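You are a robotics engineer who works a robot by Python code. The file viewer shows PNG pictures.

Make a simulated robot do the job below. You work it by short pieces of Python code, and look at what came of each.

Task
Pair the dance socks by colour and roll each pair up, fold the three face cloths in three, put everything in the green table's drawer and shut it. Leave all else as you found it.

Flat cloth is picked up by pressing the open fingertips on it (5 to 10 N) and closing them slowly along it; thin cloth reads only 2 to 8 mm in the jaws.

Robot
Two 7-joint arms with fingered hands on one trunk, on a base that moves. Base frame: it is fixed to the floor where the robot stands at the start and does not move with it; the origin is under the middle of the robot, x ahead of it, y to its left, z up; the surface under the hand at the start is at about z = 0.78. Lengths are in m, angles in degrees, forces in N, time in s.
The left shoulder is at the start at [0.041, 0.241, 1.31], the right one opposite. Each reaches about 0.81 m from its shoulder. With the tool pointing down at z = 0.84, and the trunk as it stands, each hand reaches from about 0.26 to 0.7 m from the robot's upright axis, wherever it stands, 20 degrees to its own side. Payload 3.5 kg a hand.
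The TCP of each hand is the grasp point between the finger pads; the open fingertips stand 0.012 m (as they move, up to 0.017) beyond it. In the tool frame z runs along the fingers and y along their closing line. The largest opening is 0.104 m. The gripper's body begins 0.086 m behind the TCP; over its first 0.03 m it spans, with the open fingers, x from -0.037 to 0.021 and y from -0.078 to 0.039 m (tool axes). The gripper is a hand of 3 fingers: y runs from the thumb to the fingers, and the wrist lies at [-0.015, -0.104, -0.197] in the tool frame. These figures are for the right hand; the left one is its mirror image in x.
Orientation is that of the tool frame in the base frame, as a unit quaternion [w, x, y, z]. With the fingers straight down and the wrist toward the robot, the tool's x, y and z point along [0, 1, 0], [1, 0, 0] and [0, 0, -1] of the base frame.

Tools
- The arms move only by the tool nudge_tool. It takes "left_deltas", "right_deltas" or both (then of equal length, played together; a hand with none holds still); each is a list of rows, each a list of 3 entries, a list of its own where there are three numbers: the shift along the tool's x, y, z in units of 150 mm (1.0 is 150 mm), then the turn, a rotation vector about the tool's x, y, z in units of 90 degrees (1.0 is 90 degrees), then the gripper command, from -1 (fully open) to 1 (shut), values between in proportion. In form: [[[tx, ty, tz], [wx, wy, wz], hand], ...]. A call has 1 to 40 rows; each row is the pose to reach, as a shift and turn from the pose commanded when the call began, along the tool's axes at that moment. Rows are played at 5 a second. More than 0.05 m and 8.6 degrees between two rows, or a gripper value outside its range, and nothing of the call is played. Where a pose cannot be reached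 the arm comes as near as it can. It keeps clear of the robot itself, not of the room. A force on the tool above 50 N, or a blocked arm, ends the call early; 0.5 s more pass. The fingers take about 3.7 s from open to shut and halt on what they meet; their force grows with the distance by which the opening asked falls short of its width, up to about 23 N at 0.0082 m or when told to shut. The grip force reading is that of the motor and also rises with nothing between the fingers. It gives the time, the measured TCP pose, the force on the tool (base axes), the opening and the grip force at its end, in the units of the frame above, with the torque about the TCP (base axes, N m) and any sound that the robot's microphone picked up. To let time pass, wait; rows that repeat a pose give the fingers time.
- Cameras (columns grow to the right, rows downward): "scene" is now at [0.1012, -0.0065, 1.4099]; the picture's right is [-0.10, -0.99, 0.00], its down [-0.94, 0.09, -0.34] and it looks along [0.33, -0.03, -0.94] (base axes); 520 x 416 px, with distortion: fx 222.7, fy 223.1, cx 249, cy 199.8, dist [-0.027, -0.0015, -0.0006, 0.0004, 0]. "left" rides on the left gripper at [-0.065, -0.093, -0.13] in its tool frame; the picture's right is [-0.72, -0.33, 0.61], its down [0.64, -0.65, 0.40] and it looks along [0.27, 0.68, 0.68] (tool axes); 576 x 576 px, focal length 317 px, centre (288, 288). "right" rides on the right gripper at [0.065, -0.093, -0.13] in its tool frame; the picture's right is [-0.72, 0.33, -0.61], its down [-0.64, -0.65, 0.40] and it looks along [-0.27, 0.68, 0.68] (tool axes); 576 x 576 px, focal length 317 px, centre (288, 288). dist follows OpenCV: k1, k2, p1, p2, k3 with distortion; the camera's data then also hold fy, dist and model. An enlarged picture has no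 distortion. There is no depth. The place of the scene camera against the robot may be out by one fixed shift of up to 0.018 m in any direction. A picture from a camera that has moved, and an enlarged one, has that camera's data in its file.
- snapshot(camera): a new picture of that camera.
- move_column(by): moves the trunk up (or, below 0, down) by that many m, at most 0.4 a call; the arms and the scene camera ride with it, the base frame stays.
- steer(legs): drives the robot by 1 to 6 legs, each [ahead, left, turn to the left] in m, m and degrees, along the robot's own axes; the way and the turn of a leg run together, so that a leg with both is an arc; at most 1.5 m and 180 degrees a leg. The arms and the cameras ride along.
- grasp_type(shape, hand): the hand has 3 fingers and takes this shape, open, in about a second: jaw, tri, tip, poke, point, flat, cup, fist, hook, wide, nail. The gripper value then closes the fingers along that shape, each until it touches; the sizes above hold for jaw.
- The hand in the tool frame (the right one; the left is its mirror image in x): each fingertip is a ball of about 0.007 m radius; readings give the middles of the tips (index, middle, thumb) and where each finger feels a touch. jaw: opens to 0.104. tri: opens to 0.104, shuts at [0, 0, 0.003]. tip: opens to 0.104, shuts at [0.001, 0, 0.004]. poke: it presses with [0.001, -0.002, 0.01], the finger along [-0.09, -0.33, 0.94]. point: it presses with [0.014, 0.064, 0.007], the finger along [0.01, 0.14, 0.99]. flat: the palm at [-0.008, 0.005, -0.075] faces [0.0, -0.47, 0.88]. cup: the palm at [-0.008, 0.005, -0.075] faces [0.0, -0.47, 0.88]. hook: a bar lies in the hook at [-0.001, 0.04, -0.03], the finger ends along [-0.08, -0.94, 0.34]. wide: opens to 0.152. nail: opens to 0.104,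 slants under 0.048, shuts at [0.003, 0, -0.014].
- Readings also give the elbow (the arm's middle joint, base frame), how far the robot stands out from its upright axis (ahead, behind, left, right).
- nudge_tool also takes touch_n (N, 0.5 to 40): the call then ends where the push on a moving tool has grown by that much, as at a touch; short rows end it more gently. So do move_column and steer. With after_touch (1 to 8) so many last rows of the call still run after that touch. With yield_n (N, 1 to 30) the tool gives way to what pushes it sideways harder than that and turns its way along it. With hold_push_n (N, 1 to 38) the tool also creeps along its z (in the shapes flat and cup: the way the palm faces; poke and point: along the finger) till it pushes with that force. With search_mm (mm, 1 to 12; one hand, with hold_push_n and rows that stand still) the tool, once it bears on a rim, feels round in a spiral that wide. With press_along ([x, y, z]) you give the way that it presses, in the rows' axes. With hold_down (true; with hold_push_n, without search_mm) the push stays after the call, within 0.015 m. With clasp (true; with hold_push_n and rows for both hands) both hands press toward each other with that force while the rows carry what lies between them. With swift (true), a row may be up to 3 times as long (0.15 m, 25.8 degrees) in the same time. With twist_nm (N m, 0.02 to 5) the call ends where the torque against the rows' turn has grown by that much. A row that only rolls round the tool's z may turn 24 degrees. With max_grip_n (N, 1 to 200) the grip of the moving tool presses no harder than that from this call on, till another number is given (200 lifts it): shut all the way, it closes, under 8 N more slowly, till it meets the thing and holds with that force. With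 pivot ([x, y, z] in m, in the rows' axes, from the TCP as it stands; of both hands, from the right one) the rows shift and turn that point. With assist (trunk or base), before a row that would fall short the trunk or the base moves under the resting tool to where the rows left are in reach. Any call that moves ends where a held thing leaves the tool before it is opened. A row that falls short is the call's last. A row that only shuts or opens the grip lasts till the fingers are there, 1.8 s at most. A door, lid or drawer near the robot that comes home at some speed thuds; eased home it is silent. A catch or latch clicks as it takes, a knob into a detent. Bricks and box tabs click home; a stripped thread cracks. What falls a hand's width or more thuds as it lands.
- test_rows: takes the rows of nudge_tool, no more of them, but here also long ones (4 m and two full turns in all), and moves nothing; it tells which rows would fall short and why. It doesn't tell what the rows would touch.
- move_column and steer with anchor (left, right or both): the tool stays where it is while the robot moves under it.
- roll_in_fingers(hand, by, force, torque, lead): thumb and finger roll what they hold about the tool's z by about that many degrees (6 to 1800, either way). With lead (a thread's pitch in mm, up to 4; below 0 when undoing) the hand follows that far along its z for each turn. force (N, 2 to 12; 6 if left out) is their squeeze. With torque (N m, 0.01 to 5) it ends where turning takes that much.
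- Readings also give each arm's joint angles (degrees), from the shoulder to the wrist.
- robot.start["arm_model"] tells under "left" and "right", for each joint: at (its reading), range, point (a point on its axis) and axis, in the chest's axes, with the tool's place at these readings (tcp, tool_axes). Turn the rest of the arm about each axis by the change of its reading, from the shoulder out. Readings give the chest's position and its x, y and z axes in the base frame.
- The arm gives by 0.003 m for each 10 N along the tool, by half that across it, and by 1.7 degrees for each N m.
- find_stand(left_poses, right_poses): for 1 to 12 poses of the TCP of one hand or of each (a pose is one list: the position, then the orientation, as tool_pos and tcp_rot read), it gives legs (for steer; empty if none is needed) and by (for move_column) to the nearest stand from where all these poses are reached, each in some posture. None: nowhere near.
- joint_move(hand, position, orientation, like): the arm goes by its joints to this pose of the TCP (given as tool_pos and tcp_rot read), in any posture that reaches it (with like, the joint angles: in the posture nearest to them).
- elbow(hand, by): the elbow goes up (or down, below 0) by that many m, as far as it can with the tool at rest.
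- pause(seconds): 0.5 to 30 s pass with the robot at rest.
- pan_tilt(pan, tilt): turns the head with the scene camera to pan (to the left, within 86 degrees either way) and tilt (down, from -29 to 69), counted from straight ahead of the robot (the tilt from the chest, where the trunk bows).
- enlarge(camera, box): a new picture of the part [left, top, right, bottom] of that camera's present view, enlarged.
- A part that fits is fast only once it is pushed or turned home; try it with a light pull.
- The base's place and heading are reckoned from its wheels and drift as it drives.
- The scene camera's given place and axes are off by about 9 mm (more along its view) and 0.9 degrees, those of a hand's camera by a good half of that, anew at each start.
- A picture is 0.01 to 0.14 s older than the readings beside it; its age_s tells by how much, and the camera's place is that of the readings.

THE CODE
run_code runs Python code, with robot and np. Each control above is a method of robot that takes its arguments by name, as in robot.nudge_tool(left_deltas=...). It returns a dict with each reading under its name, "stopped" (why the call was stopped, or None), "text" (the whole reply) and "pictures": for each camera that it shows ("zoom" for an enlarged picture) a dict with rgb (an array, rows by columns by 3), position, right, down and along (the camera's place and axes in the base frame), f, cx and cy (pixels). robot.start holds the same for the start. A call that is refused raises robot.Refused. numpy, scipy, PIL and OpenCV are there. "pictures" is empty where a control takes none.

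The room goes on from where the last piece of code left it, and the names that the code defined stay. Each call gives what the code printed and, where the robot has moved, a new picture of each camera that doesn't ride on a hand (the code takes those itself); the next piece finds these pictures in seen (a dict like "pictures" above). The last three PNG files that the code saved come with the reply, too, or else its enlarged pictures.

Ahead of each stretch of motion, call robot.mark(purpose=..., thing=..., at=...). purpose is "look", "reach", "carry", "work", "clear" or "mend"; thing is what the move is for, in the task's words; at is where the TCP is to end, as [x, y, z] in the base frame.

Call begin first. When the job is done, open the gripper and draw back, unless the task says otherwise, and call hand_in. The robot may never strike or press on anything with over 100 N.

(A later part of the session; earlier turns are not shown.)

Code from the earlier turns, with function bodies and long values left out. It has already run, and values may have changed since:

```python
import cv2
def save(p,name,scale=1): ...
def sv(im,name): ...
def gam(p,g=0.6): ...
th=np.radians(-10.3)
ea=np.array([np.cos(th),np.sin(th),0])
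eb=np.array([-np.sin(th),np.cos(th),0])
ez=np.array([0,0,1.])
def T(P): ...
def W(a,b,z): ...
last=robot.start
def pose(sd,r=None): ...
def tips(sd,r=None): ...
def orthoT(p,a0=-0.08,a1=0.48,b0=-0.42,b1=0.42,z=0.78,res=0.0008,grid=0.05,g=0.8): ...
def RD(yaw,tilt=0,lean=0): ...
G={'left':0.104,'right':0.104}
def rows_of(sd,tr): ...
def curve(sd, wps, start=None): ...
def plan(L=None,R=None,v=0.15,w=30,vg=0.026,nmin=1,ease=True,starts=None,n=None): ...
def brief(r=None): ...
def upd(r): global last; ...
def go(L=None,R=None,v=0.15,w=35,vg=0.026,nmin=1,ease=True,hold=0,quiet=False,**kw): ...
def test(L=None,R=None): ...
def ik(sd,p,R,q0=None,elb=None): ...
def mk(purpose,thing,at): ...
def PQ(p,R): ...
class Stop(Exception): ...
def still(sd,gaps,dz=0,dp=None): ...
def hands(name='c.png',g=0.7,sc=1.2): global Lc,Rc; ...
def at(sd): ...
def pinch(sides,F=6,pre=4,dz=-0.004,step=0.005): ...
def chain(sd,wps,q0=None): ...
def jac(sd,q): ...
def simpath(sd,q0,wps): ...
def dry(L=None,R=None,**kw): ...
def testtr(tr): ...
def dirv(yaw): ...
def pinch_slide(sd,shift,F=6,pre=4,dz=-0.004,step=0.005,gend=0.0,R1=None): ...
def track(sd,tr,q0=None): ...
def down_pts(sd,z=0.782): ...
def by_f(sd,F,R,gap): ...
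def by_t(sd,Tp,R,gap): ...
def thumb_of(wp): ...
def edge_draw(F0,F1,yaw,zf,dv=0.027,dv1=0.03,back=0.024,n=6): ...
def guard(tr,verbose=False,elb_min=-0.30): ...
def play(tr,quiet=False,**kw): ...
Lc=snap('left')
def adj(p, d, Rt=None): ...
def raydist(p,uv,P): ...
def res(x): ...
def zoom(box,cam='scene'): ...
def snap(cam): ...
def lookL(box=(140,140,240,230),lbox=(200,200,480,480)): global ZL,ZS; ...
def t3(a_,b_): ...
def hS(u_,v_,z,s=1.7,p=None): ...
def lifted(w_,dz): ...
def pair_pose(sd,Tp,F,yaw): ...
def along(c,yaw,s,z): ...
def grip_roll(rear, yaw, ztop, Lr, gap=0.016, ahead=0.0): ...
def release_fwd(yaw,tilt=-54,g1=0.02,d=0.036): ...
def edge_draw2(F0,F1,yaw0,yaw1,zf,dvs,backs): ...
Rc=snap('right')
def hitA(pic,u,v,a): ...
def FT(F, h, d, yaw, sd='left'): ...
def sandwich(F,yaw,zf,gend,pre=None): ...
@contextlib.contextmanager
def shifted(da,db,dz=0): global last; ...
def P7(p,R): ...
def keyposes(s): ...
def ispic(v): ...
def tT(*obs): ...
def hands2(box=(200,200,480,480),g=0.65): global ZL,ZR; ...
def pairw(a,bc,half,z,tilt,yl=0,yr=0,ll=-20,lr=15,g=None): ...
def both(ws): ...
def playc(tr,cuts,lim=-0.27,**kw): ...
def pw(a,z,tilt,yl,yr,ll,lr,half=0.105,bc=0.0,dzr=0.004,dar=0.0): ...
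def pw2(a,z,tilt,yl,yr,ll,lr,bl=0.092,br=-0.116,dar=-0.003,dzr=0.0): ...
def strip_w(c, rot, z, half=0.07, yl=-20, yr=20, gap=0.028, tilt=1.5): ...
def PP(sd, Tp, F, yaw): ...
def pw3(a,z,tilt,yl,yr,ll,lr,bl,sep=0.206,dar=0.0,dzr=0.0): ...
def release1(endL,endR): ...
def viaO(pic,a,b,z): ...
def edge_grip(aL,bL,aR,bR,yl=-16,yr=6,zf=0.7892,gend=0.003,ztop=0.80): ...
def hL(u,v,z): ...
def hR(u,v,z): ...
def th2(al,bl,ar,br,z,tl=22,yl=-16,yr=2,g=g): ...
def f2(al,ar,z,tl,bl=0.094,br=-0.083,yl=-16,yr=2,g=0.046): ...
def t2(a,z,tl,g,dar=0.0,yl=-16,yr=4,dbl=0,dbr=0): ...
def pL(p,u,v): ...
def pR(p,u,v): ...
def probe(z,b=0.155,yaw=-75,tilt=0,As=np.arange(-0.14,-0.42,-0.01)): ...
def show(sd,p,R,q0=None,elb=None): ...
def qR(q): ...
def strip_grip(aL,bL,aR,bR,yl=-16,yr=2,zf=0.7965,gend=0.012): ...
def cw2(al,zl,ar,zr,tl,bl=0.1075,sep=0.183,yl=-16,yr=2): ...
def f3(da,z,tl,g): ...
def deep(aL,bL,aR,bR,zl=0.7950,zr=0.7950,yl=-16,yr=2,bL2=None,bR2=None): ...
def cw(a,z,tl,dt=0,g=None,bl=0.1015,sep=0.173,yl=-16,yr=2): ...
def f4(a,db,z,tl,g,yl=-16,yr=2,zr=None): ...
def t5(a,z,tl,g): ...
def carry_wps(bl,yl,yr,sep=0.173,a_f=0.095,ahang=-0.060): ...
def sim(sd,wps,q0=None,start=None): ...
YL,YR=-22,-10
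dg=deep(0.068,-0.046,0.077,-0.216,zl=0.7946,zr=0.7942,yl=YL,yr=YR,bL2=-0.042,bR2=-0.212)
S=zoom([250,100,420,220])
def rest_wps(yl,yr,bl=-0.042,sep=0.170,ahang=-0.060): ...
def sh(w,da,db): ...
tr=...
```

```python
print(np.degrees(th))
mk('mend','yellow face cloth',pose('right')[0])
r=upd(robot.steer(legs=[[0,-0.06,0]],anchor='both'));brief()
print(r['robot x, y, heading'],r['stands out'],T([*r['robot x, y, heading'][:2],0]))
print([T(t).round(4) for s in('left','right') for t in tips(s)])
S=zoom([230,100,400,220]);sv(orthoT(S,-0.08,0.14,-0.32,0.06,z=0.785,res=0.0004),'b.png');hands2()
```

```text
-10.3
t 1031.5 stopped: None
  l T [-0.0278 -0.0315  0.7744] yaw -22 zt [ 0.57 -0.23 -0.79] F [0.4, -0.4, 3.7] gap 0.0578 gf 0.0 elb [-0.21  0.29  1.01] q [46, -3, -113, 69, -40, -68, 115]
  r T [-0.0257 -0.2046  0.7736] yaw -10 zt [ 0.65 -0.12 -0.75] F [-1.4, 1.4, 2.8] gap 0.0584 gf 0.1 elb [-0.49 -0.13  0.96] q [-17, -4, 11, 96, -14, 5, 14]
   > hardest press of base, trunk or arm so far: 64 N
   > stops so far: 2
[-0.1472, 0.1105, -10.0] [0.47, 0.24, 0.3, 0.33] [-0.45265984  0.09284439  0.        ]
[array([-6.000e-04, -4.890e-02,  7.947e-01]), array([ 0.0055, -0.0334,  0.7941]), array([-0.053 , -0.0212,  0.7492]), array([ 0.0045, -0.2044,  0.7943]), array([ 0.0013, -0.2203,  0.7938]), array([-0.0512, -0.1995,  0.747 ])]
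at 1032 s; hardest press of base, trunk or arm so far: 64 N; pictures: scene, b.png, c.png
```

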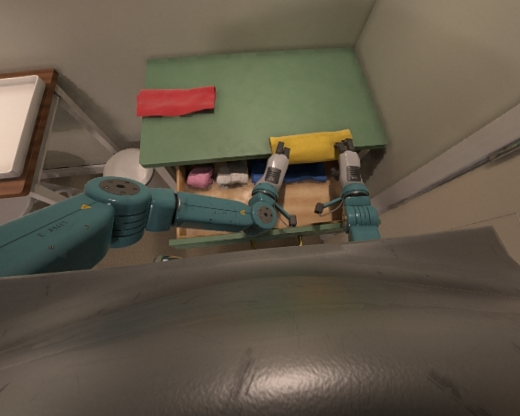

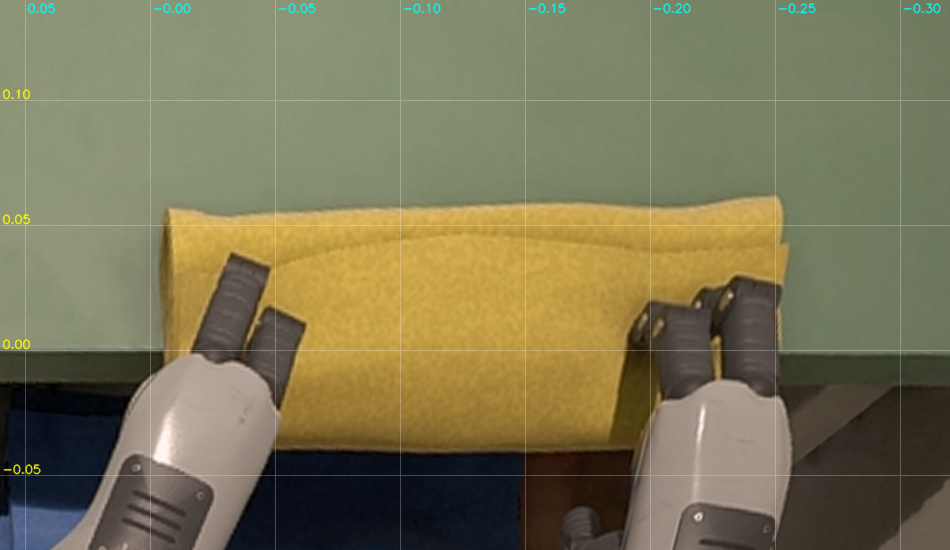

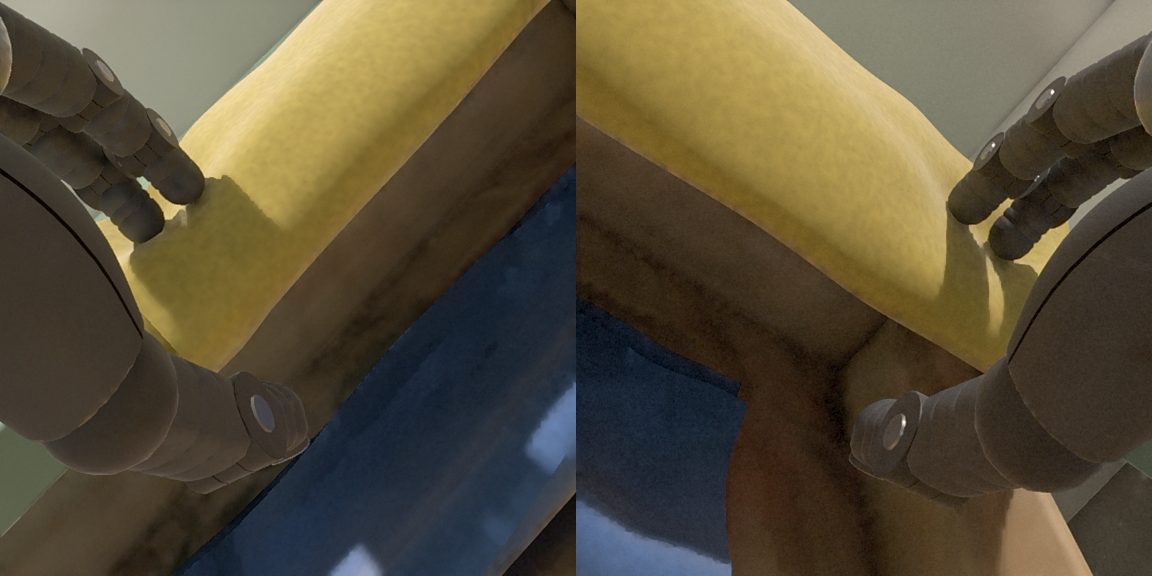

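```python
G['left']=0.058;G['right']=0.058
tr=dry(dg['left'][5:],dg['right'][5:],v=0.05,w=25)
for sd in tr: tr[sd]+=[tr[sd][-1]]*2
def chk(tr):
    N=len(next(iter(tr.values())));idx=np.unique(np.linspace(0,N-1,min(N,40)).round().astype(int))
    r=robot.test_rows(**{sd+'_deltas':rows_of(sd,[t[i] for i in idx]) for sd,t in tr.items()})
    s=r['text'].split('\nleft fingertips')[0].split('\nright fingertips')[0]
    if 'every row is in reach' not in s: raise Stop(s)
chk(tr)
mk('reach','yellow face cloth',dg['right'][-1][0])
playc(tr,[6],lim=-0.275,max_grip_n=9)
print([T(t).round(4) for s in('left','right') for t in tips(s)])
S=zoom([230,100,400,220]);sv(orthoT(S,-0.08,0.14,-0.32,0.06,z=0.785,res=0.0004),'b.png');hands2()
```

```text
left n 13 elbow b 0.28..0.29 zmin 1.01 wrist amax -0.20 bmin 0.05 zmin 0.83 cam zmin 0.796 err 0.000 qmin [  44   -7 -116   58  -51  -70  117] qmax [  46   -3 -114   67  -42  -68  125]
right n 13 elbow b -0.13..-0.12 zmin 0.96 wrist amax -0.22 bmin -0.19 zmin 0.83 cam zmin 0.795 err 0.000 qmin [-16  -5  11  90 -14   4  13] qmax [-15  -3  13  97 -13  15  14]
elbow -0.137 [-15, -3, 10, 92, -1, 12, 2]
elbow -0.14 [-16, -2, 10, 97, 4, 4, -3]
t 1035.6 stopped: None
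  l T [-0.0121 -0.0396  0.7892] yaw -22 zt [ 0.67 -0.27 -0.69] F [1.7, 0.6, -0.3] gap 0.0191 gf 9.8 elb [-0.26  0.29  0.98] q [34, -3, -95, 63, -64, -59, 113]
  r T [-0.012  -0.2073  0.7899] yaw -10 zt [ 0.67 -0.12 -0.73] F [0.6, 2.8, 0.3] gap 0.0151 gf 8.8 elb [-0.48 -0.14  0.96] q [-16, -2, 10, 97, 4, 4, -3]
   > left_mean force: [1.65, 0.53, -0.29]
   > right_mean force: [0.8, 2.84, 0.28]
   > left joints allow a turn about the tool's z of: [120.0, -10.0]
   > right joints allow a turn about the tool's z of: [0.0, -90.0]
   > hardest press of base, trunk or arm so far: 64 N
   > stops so far: 2
[array([-0.003 , -0.0495,  0.7968]), array([ 0.0047, -0.0345,  0.7989]), array([-0.0193, -0.0375,  0.7798]), array([ 3.000e-04, -2.042e-01,  7.954e-01]), array([-0.0021, -0.2202,  0.7968]), array([-0.019 , -0.2051,  0.7809])]
at 1036 s; hardest press of base, trunk or arm so far: 64 N; pictures: scene, b.png, c.png
```

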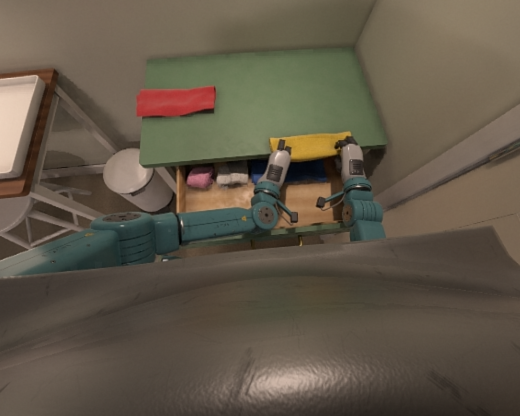

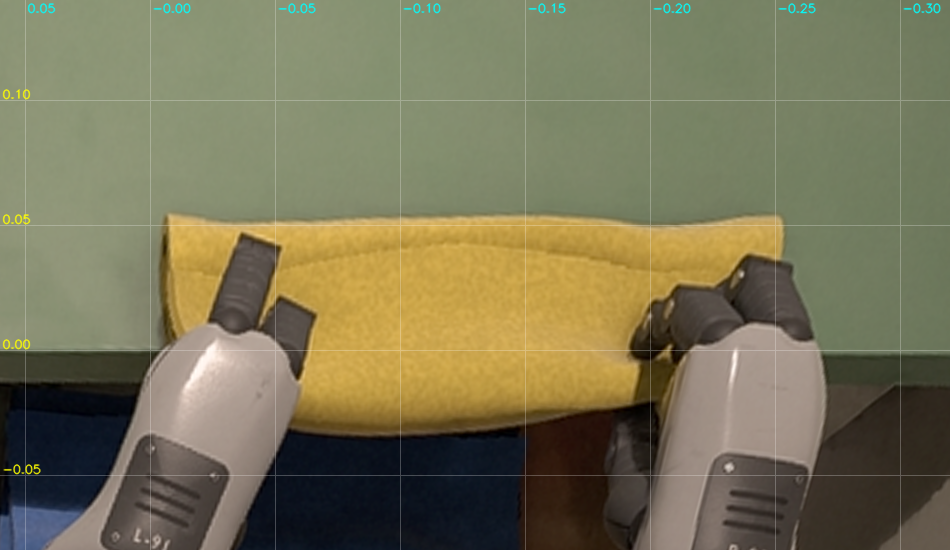

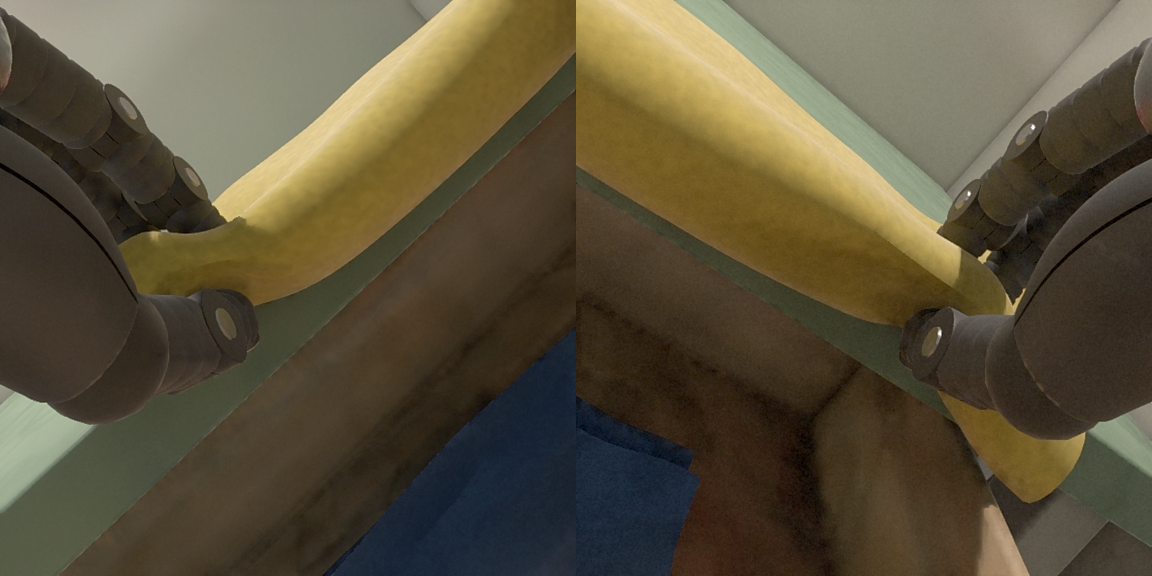

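```python
kw=dict(bl=-0.037,sep=0.169,yl=YL,yr=YR)
Lw,Rw=both([cw(-0.030,0.803,45,-2,**kw),cw(-0.060,0.804,42,-1,**kw),cw(-0.066,0.780,36,**kw),cw(-0.064,0.760,31,**kw)])
tr=dry(Lw,Rw,v=0.08,w=22);chk(tr)
print(len(tr['right']),[ (round(x[0][5]),x[1][1].round(2)) for x in track('right',tr['right'])])
mk('carry','yellow face cloth',W(-0.125,-0.206,0.699))
play(tr)
S=zoom([220,120,390,240]);sv(orthoT(S,-0.22,0.05,-0.32,0.08,z=0.685,res=0.0004),'b.png');hands(g=0.55)
```

```text
left n 8 elbow b 0.30..0.32 zmin 0.97 wrist amax -0.21 bmin 0.05 zmin 0.86 cam zmin 0.819 err 0.000 qmin [ 30  -1 -95  66 -63 -64  96] qmax [ 34   2 -92  78 -47 -59 111]
right n 8 elbow b -0.14..-0.14 zmin 0.96 wrist amax -0.23 bmin -0.19 zmin 0.87 cam zmin 0.824 err 0.000 qmin [-26  -2  10  99   5  -8  -3] qmax [-17  -2  10 108   5   3  -2]
8 [(3, np.float64(-0.14)), (3, np.float64(-0.14)), (2, np.float64(-0.14)), (1, np.float64(-0.14)), (-1, np.float64(-0.14)), (-3, np.float64(-0.14)), (-6, np.float64(-0.14)), (-8, np.float64(-0.14))]
t 1037.7 stopped: None
  l T [-0.0636 -0.0373  0.7604] yaw -22 zt [ 0.48 -0.19 -0.86] F [0.6, 0.0, -0.3] gap 0.0187 gf 9.2 elb [-0.27  0.31  0.98] q [30, 0, -92, 74, -47, -59, 96]
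  r T [-0.0638 -0.2057  0.7597] yaw -10 zt [ 0.51 -0.09 -0.86] F [-0.3, 2.5, -0.9] gap 0.0088 gf 9.1 elb [-0.51 -0.14  0.97] q [-22, -2, 10, 104, 5, -8, -2]
   > left joints allow a turn about the tool's z of: [110.0, -20.0]
   > right joints allow a turn about the tool's z of: [0.0, -80.0]
   > hardest press of base, trunk or arm so far: 64 N
   > stops so far: 2
at 1038 s; hardest press of base, trunk or arm so far: 64 N; pictures: scene, b.png, c.png
```

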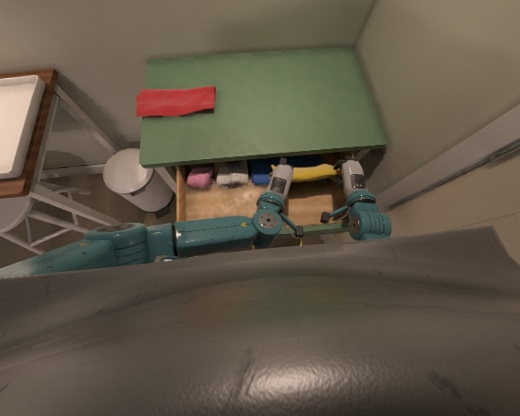

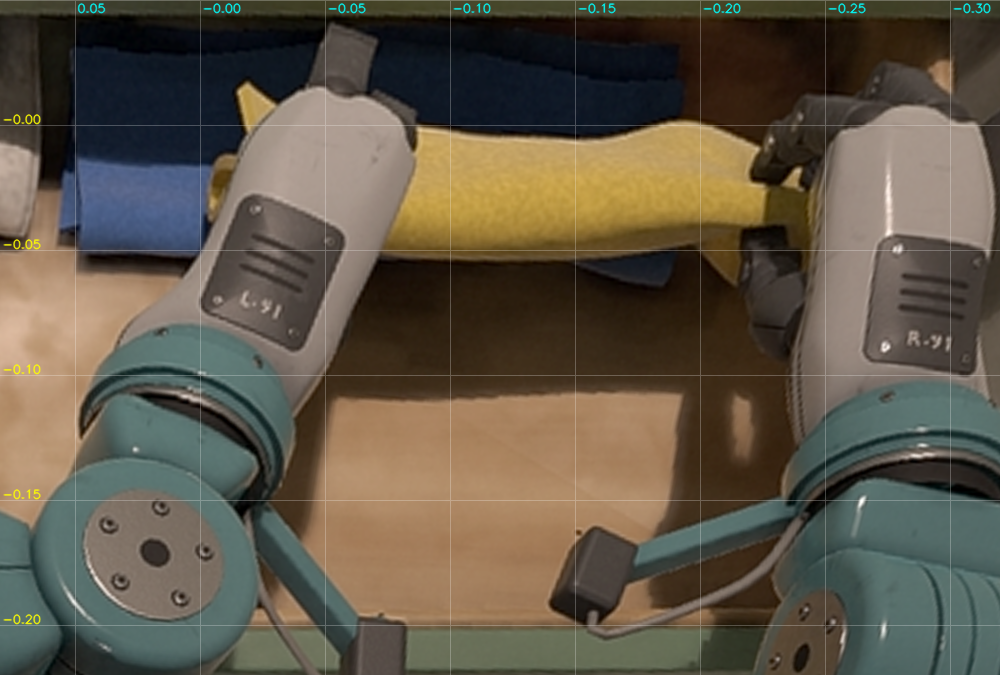

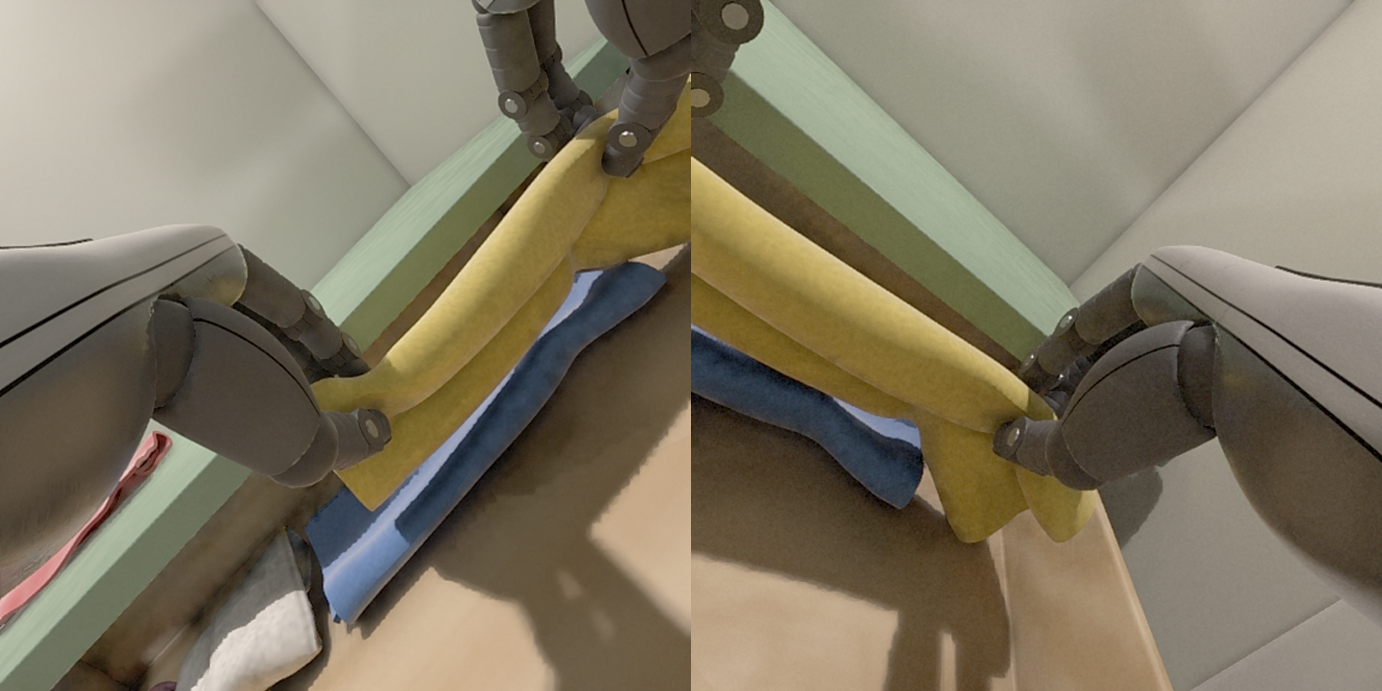

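```python
Z1=zoom((400,40,576,270),'left');Z2=zoom((150,280,370,500),'right');Z3=zoom((230,260,420,450),'left')
f=lambda z: cv2.resize(np.asarray(gam(z,0.5)['rgb']),(int(600*z['rgb'].shape[1]/z['rgb'].shape[0]),600))
sv(np.hstack([f(Z1),f(Z2),f(Z3)]),'c.png')
tT(pL(Lc,572,262),pR(Rc,918,422)) if 'pR' in globals() else None
for a_ in(-0.05,-0.06,-0.07,-0.08): print(a_,hitA(Rc,(968-691)/1.2,541/1.2,a_).round(3),hitA(Rc,(1060-691)/1.2,541/1.2,a_).round(3),hitA(Lc,373/1.2,510/1.2,a_).round(3))
```

```text
[-0.0487 -0.1735  0.7189] [0.0007 0.0007]
-0.05 [-0.05  -0.247  0.667] [-0.05  -0.295  0.697] [-0.05  -0.005  0.711]
-0.06 [-0.06  -0.238  0.677] [-0.06  -0.283  0.705] [-0.06  -0.007  0.718]
-0.07 [-0.07  -0.23   0.688] [-0.07  -0.271  0.714] [-0.07  -0.009  0.724]
-0.08 [-0.08  -0.221  0.698] [-0.08  -0.259  0.722] [-0.08 -0.01  0.73]
at 1038 s; hardest press of base, trunk or arm so far: 64 N; pictures: c.png
```

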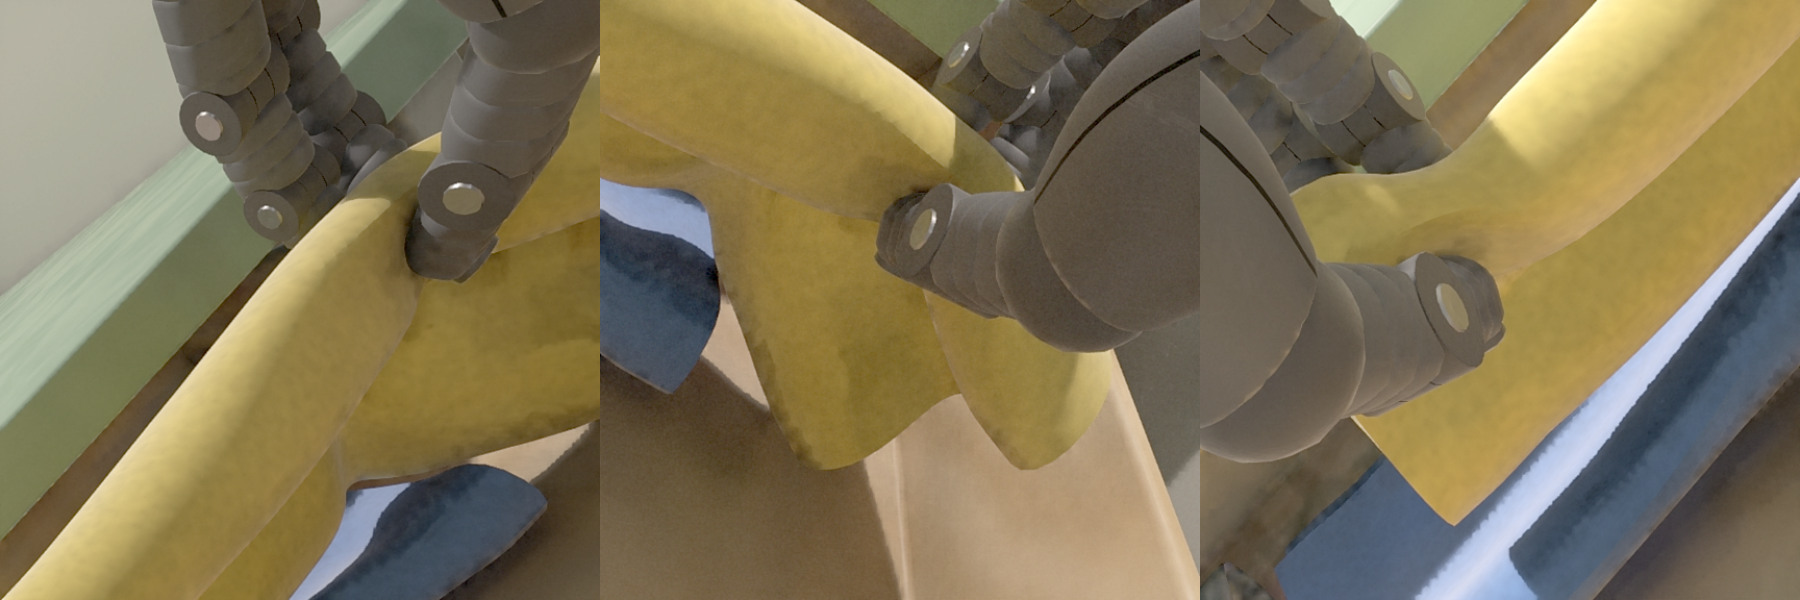

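```python
Lw,Rw=both([cw(-0.076,0.748,26,**kw),cw(-0.102,0.733,18,**kw),cw(-0.120,0.715,12,**kw),cw(-0.126,0.703,9,**kw)])
tr=dry(Lw,Rw,v=0.055,w=20);chk(tr)
print(len(tr['right']),[ (round(x[0][5]),x[1][1].round(2)) for x in track('right',tr['right'])])
play(tr)
print([T(t).round(4) for s in('left','right') for t in tips(s)])
S=zoom([220,120,390,240]);sv(orthoT(S,-0.22,0.05,-0.32,0.08,z=0.685,res=0.0004),'b.png');hands(g=0.55)
```

```text
left n 9 elbow b 0.29..0.31 zmin 0.97 wrist amax -0.24 bmin 0.03 zmin 0.88 cam zmin 0.817 err 0.000 qmin [ 28  -4 -92  72 -46 -61  80] qmax [ 30   0 -90  76 -24 -59  94]
right n 9 elbow b -0.15..-0.14 zmin 0.97 wrist amax -0.25 bmin -0.20 zmin 0.88 cam zmin 0.817 err 0.000 qmin [-25  -2  10 104   5 -31  -2] qmax [-23  -1  11 108   6 -10  -1]
9 [(-10, np.float64(-0.14)), (-13, np.float64(-0.14)), (-17, np.float64(-0.14)), (-20, np.float64(-0.14)), (-23, np.float64(-0.14)), (-26, np.float64(-0.14)), (-28, np.float64(-0.14)), (-30, np.float64(-0.15)), (-31, np.float64(-0.15))]
t 1040.4 stopped: None
  l T [-0.1268 -0.0363  0.7029] yaw -22 zt [ 0.14 -0.05 -0.99] F [0.4, -0.8, 0.4] gap 0.0185 gf 8.9 elb [-0.29  0.29  0.97] q [27, -3, -89, 72, -24, -60, 79]
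  r T [-0.1261 -0.2057  0.7027] yaw -10 zt [ 0.15 -0.03 -0.99] F [0.8, 2.6, -0.9] gap 0.0092 gf 8.4 elb [-0.52 -0.17  0.97] q [-24, 3, 7, 106, 0, -31, 8]
   > left joints allow a turn about the tool's z of: [80.0, -10.0]
   > right joints allow a turn about the tool's z of: [0.0, -60.0]
   > hardest press of base, trunk or arm so far: 64 N
   > stops so far: 2
[array([-0.1179, -0.0462,  0.7023]), array([-0.1088, -0.0316,  0.7029]), array([-0.1379, -0.0325,  0.7   ]), array([-0.1158, -0.2009,  0.7009]), array([-0.1186, -0.2187,  0.7018]), array([-0.1373, -0.2033,  0.6986])]
at 1040 s; hardest press of base, trunk or arm so far: 64 N; pictures: scene, b.png, c.png
```

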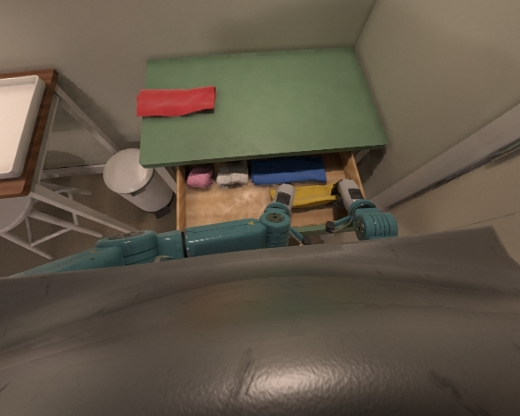

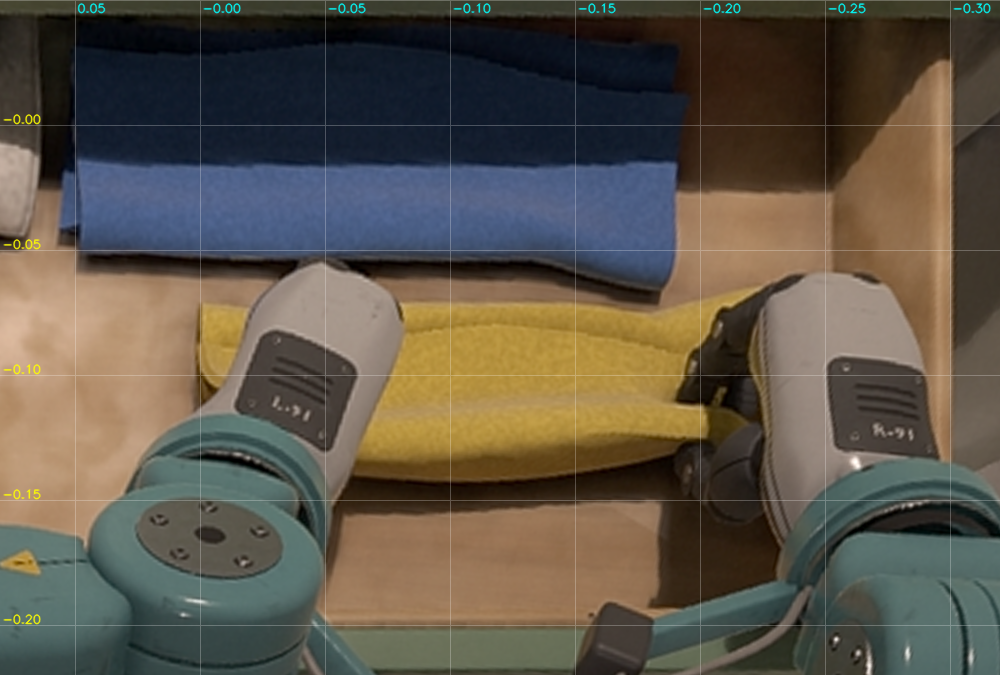

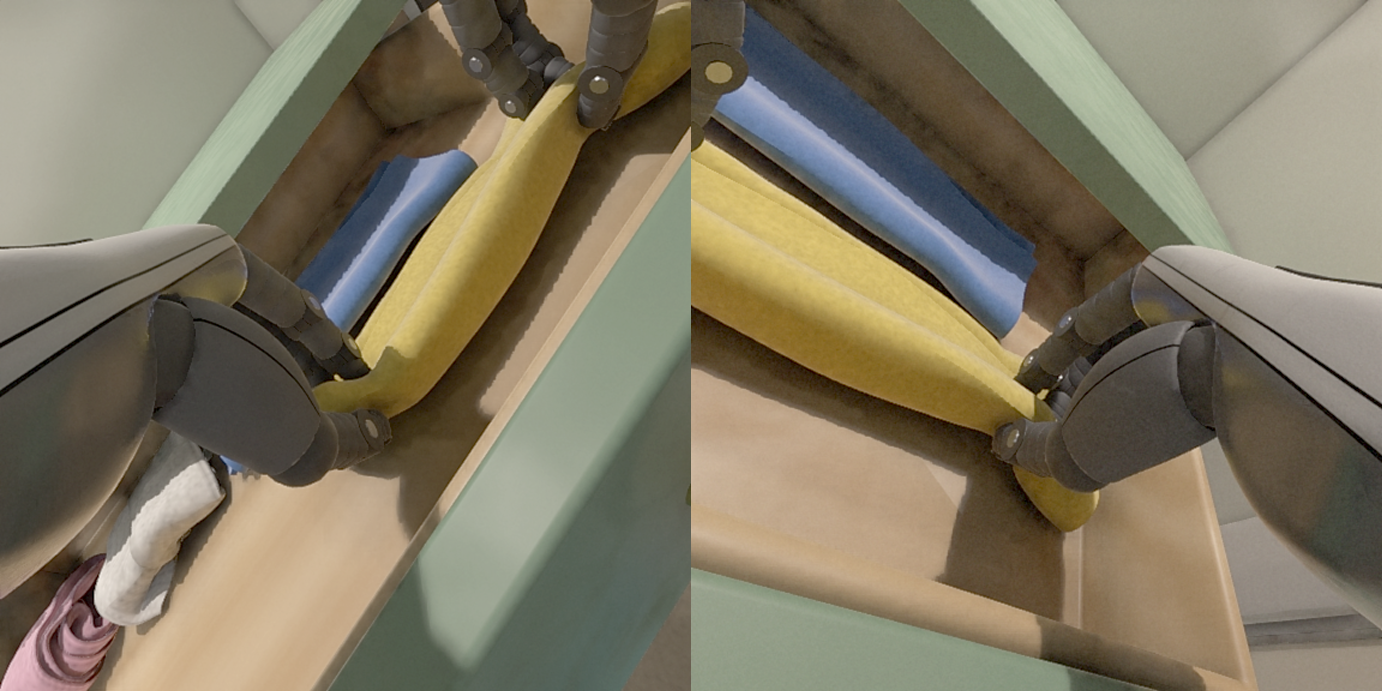

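```python
fl,fr=T(tips('left')[:2].mean(0)),T(tips('right')[:2].mean(0));print(fl,fr)
def f5(aL,aR,z,tl,gl,gr=None): return by_f('left',W(aL,fl[1],z),RD(YL,tl),gl),by_f('right',W(aR,fr[1],z),RD(YR,tl),gr or gl)
G['left']=0.016;G['right']=0.008
Lw,Rw=both([f5(-0.112,-0.114,0.697,6,0.028,0.024),f5(-0.110,-0.111,0.695,3,0.042)])
tr=dry(Lw,Rw,v=0.05,w=20);chk(tr)
for sd in tr: tr[sd]+=[tr[sd][-1]]*1
mk('clear','yellow face cloth',Rw[-1][0])
play(tr)
print([T(t).round(4) for s in('left','right') for t in tips(s)])
S=zoom([220,120,390,240]);sv(orthoT(S,-0.22,0.05,-0.32,0.08,z=0.685,res=0.0004),'b.png');hands(g=0.55)
```

```text
[-0.11335764 -0.03887747  0.70260795] [-0.1172363  -0.20980501  0.70133389]
left n 8 elbow b 0.29..0.29 zmin 0.97 wrist amax -0.24 bmin 0.03 zmin 0.88 cam zmin 0.817 err 0.000 qmin [ 27  -3 -89  72 -23 -62  74] qmax [ 28  -3 -88  72 -17 -60  78]
right n 8 elbow b -0.17..-0.17 zmin 0.97 wrist amax -0.25 bmin -0.20 zmin 0.88 cam zmin 0.817 err 0.000 qmin [-24   4   6 106   1 -38   8] qmax [-24   4   7 107   2 -31   8]
t 1042.3 stopped: None
  l T [-0.1369 -0.0303  0.6975] yaw -22 zt [ 0.05 -0.02 -1.  ] F [0.8, 0.4, 0.4] gap 0.0414 gf 0.1 elb [-0.28  0.29  0.97] q [28, -4, -88, 73, -17, -62, 74]
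  r T [-0.1387 -0.2023  0.697 ] yaw -10 zt [ 0.06 -0.01 -1.  ] F [0.3, 1.0, -0.1] gap 0.0412 gf 0.1 elb [-0.52 -0.21  0.98] q [-24, 12, 0, 107, -4, -38, 21]
   > left joints allow a turn about the tool's z of: [70.0, -10.0]
   > right joints allow a turn about the tool's z of: [10.0, -50.0]
   > hardest press of base, trunk or arm so far: 64 N
   > stops so far: 2
[array([-0.1125, -0.0468,  0.6947]), array([-0.1069, -0.0311,  0.6948]), array([-0.1622, -0.0188,  0.693 ]), array([-0.1099, -0.2006,  0.6941]), array([-0.1129, -0.2176,  0.694 ]), array([-0.1673, -0.1972,  0.6919])]
at 1042 s; hardest press of base, trunk or arm so far: 64 N; pictures: scene, b.png, c.png
```

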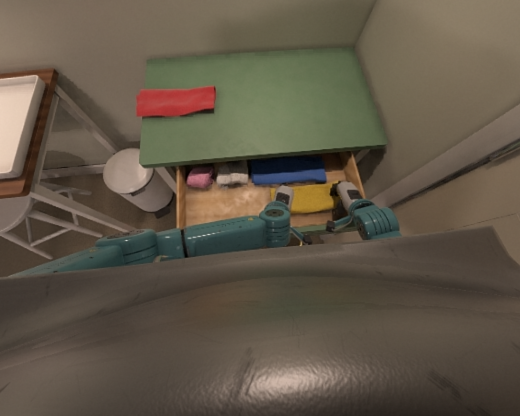

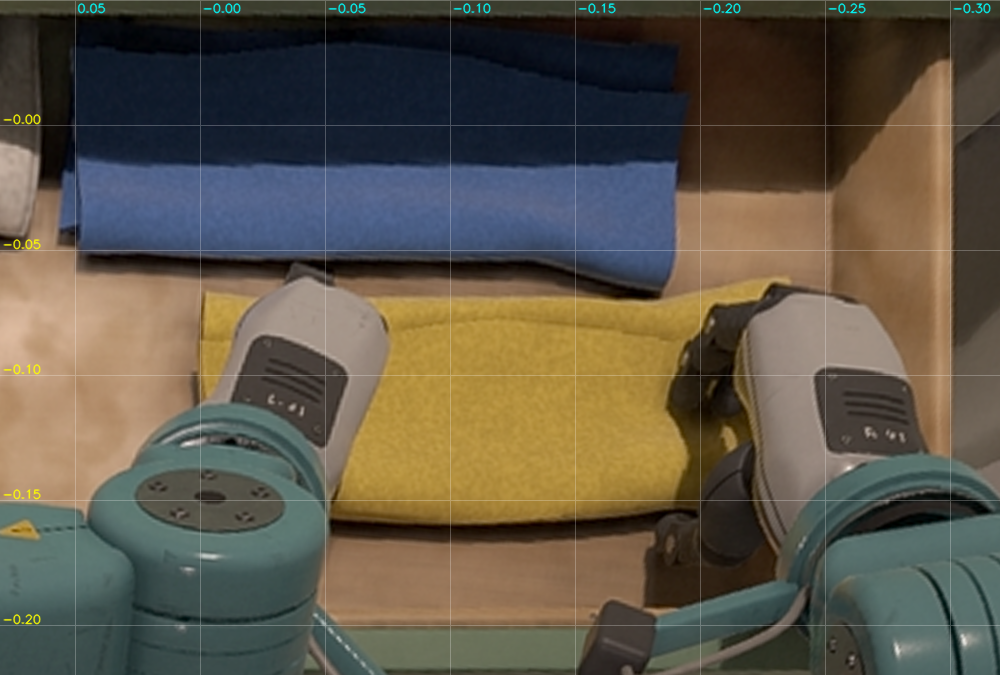

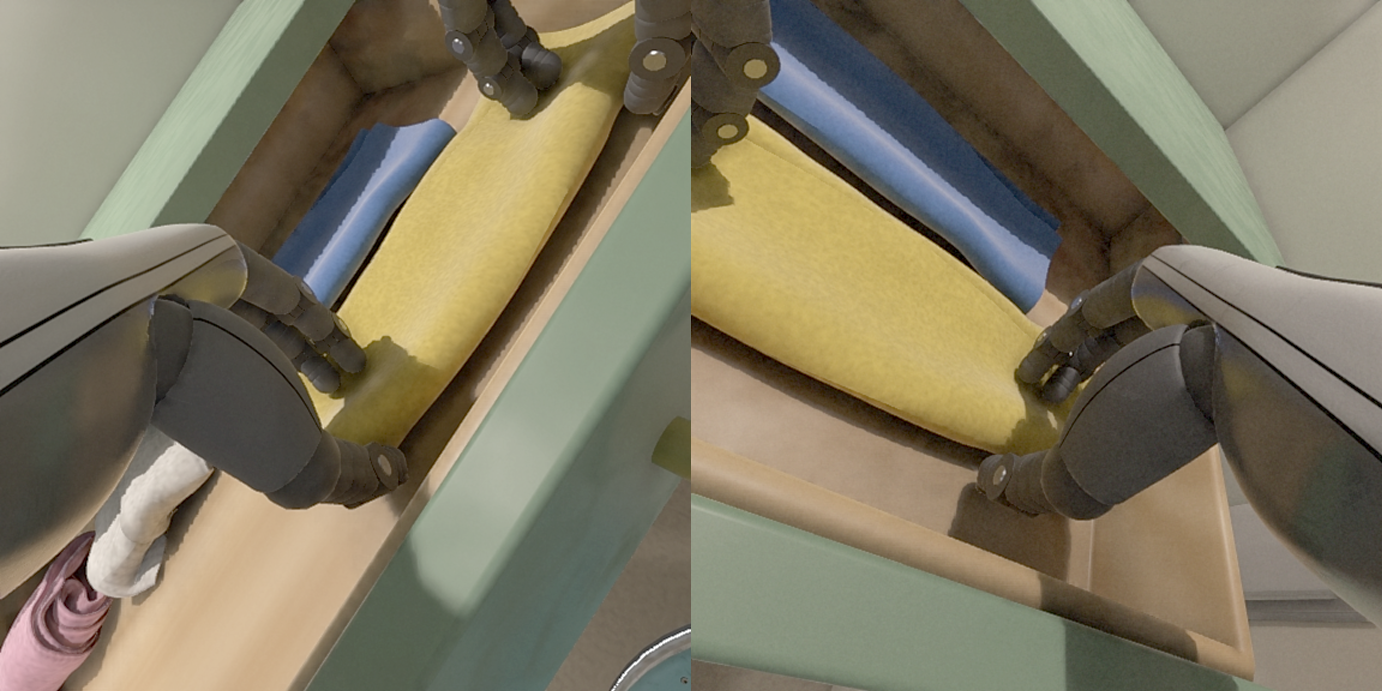

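```python
pl,_=pose('left');pr,_=pose('right')
Lw=[(pl+0.03*ez-0.001*ea,RD(YL,3),0.044),(W(-0.115,0.0,0.80),RD(-18,6),0.04),(W(0.0,0.14,0.865),RD(-12,6),0.03),(W(0.15,0.245,0.862),RD(-8,4),0.026)]
Rw=[(pr+0.03*ez-0.001*ea,RD(YR,3),0.044),(W(-0.12,-0.195,0.785),RD(-8,5),0.046),(W(-0.08,-0.16,0.835),RD(-4,6),0.05),(W(-0.04,-0.12,0.85),RD(2,6),0.052)]
tr=dry(Lw,Rw,v=[0.06,0.14,0.18,0.18],w=25);chk(tr)
mk('reach','red face cloth',W(0.218,0.268,0.80))
playc(tr,[7],lim=-0.275)
S=zoom([160,120,380,245]);sv(orthoT(S,-0.22,0.06,-0.30,0.30,z=0.685,res=0.0005,g=0.65),'b.png');hands(g=0.7)
```

```text
left n 17 elbow b 0.29..0.46 zmin 0.97 wrist amax 0.04 bmin 0.03 zmin 0.89 cam zmin 0.826 err 0.000 qmin [ 28  -3 -87  74 -16 -83  43] qmax [ 53  29 -61 112  26 -57  74]
right n 17 elbow b -0.23..-0.21 zmin 0.95 wrist amax -0.16 bmin -0.20 zmin 0.89 cam zmin 0.826 err 0.000 qmin [-27  12 -10 108  -3 -71  15] qmax [ -5  16   1 130   2 -39  21]
elbow -0.229 [-24, 16, 1, 126, 2, -56, 20]
elbow -0.213 [-4, 14, -10, 125, 2, -71, 15]
t 1046.7 stopped: None
  l T [0.1502 0.2447 0.8613] yaw -8 zt [ 0.07 -0.01 -1.  ] F [-0.1, 0.2, 0.7] gap 0.0269 gf 0.1 elb [-0.18  0.45  1.07] q [53, 27, -61, 80, 26, -57, 43]
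  r T [-0.0399 -0.1204  0.8496] yaw 2 zt [ 0.1 -0.  -1. ] F [0.0, 1.0, -1.0] gap 0.051 gf 0.0 elb [-0.42 -0.21  0.96] q [-4, 14, -10, 125, 2, -71, 15]
   > left joints allow a turn about the tool's z of: [80.0, -90.0]
   > right joints allow a turn about the tool's z of: [20.0, -250.0]
   > hardest press of base, trunk or arm so far: 64 N
   > stops so far: 2
at 1047 s; hardest press of base, trunk or arm so far: 64 N; pictures: scene, b.png, c.png
```

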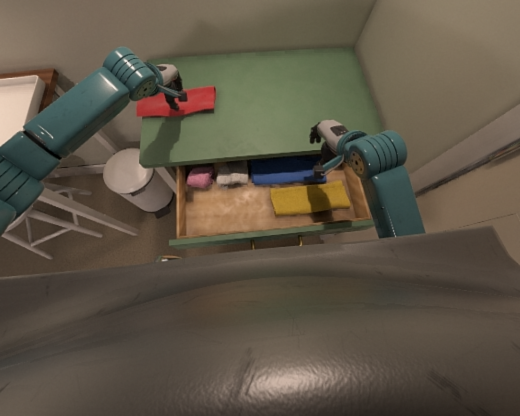

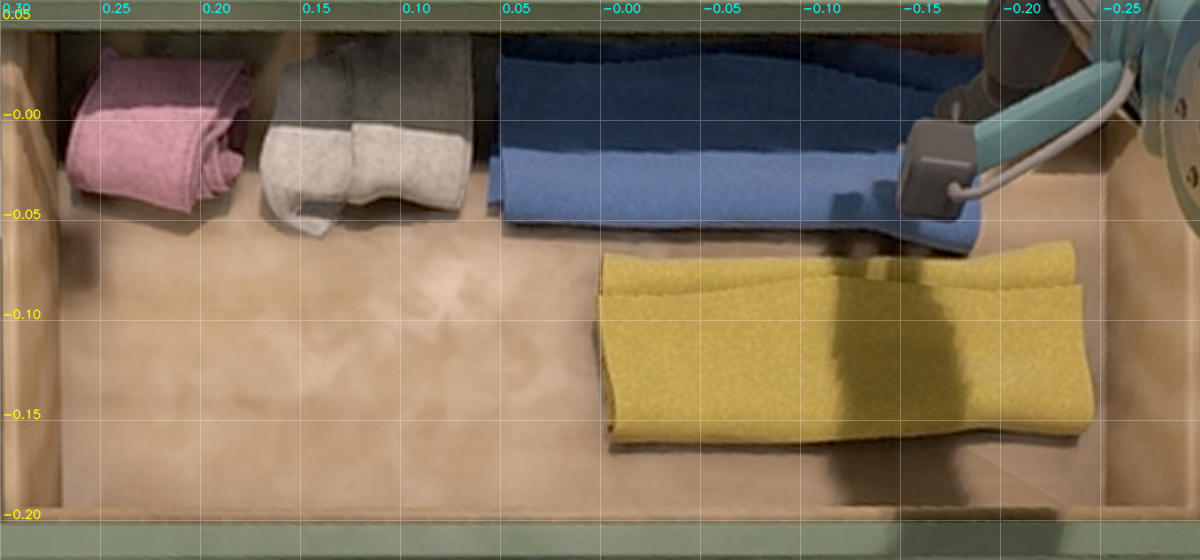

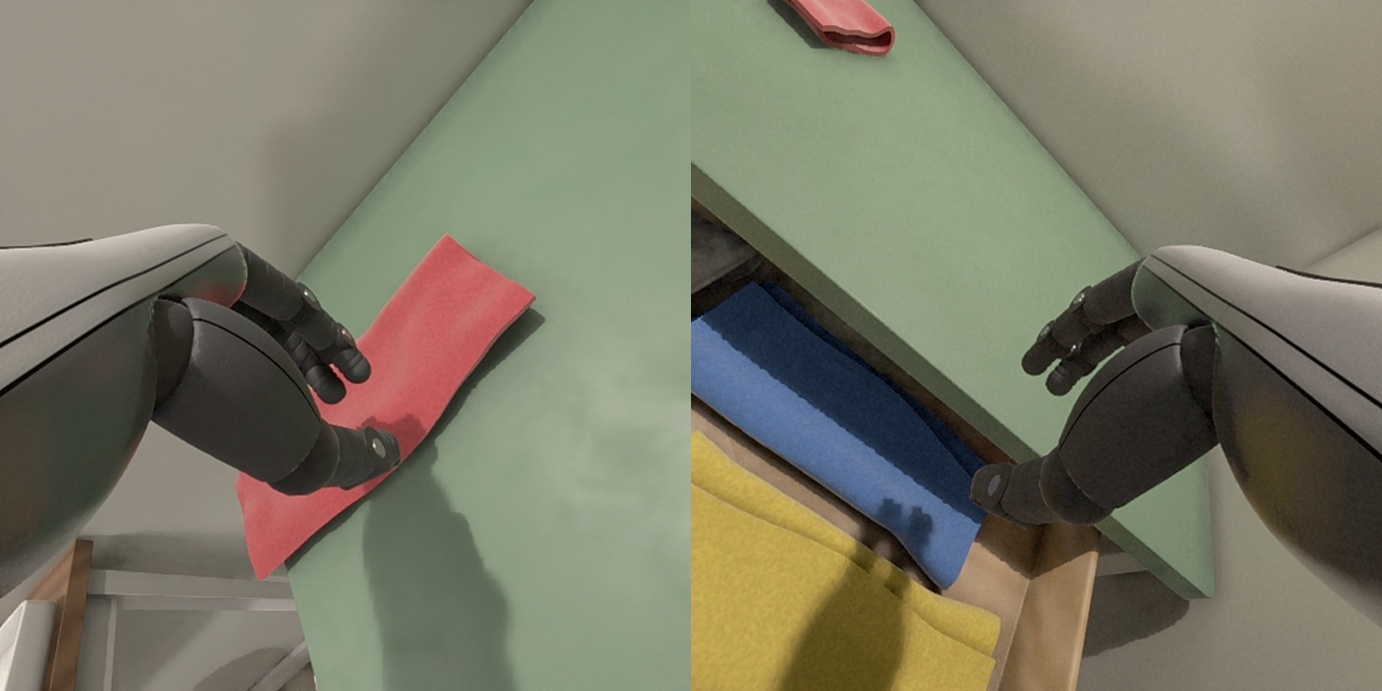

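```python
brief()
Lc=snap('left')
sv(orthoT(Lc,0.10,0.34,0.10,0.44,z=0.795,res=0.0004),'a.png')
ZS=zoom([125,70,235,140]);sv(orthoT(ZS,0.10,0.34,0.10,0.44,z=0.795,res=0.0004),'b.png')
Z2=zoom((60,0,190,70),'right');save(gam(Z2,0.6),'c.png',1.6)
```

```text
t 1046.7 stopped: None
  l T [0.1502 0.2447 0.8613] yaw -8 zt [ 0.07 -0.01 -1.  ] F [-0.1, 0.2, 0.7] gap 0.0269 gf 0.1 elb [-0.18  0.45  1.07] q [53, 27, -61, 80, 26, -57, 43]
  r T [-0.0399 -0.1204  0.8496] yaw 2 zt [ 0.1 -0.  -1. ] F [0.0, 1.0, -1.0] gap 0.051 gf 0.0 elb [-0.42 -0.21  0.96] q [-4, 14, -10, 125, 2, -71, 15]
   > left joints allow a turn about the tool's z of: [80.0, -90.0]
   > right joints allow a turn about the tool's z of: [20.0, -250.0]
   > hardest press of base, trunk or arm so far: 64 N
   > stops so far: 2
at 1047 s; hardest press of base, trunk or arm so far: 64 N; pictures: a.png, b.png, c.png
```

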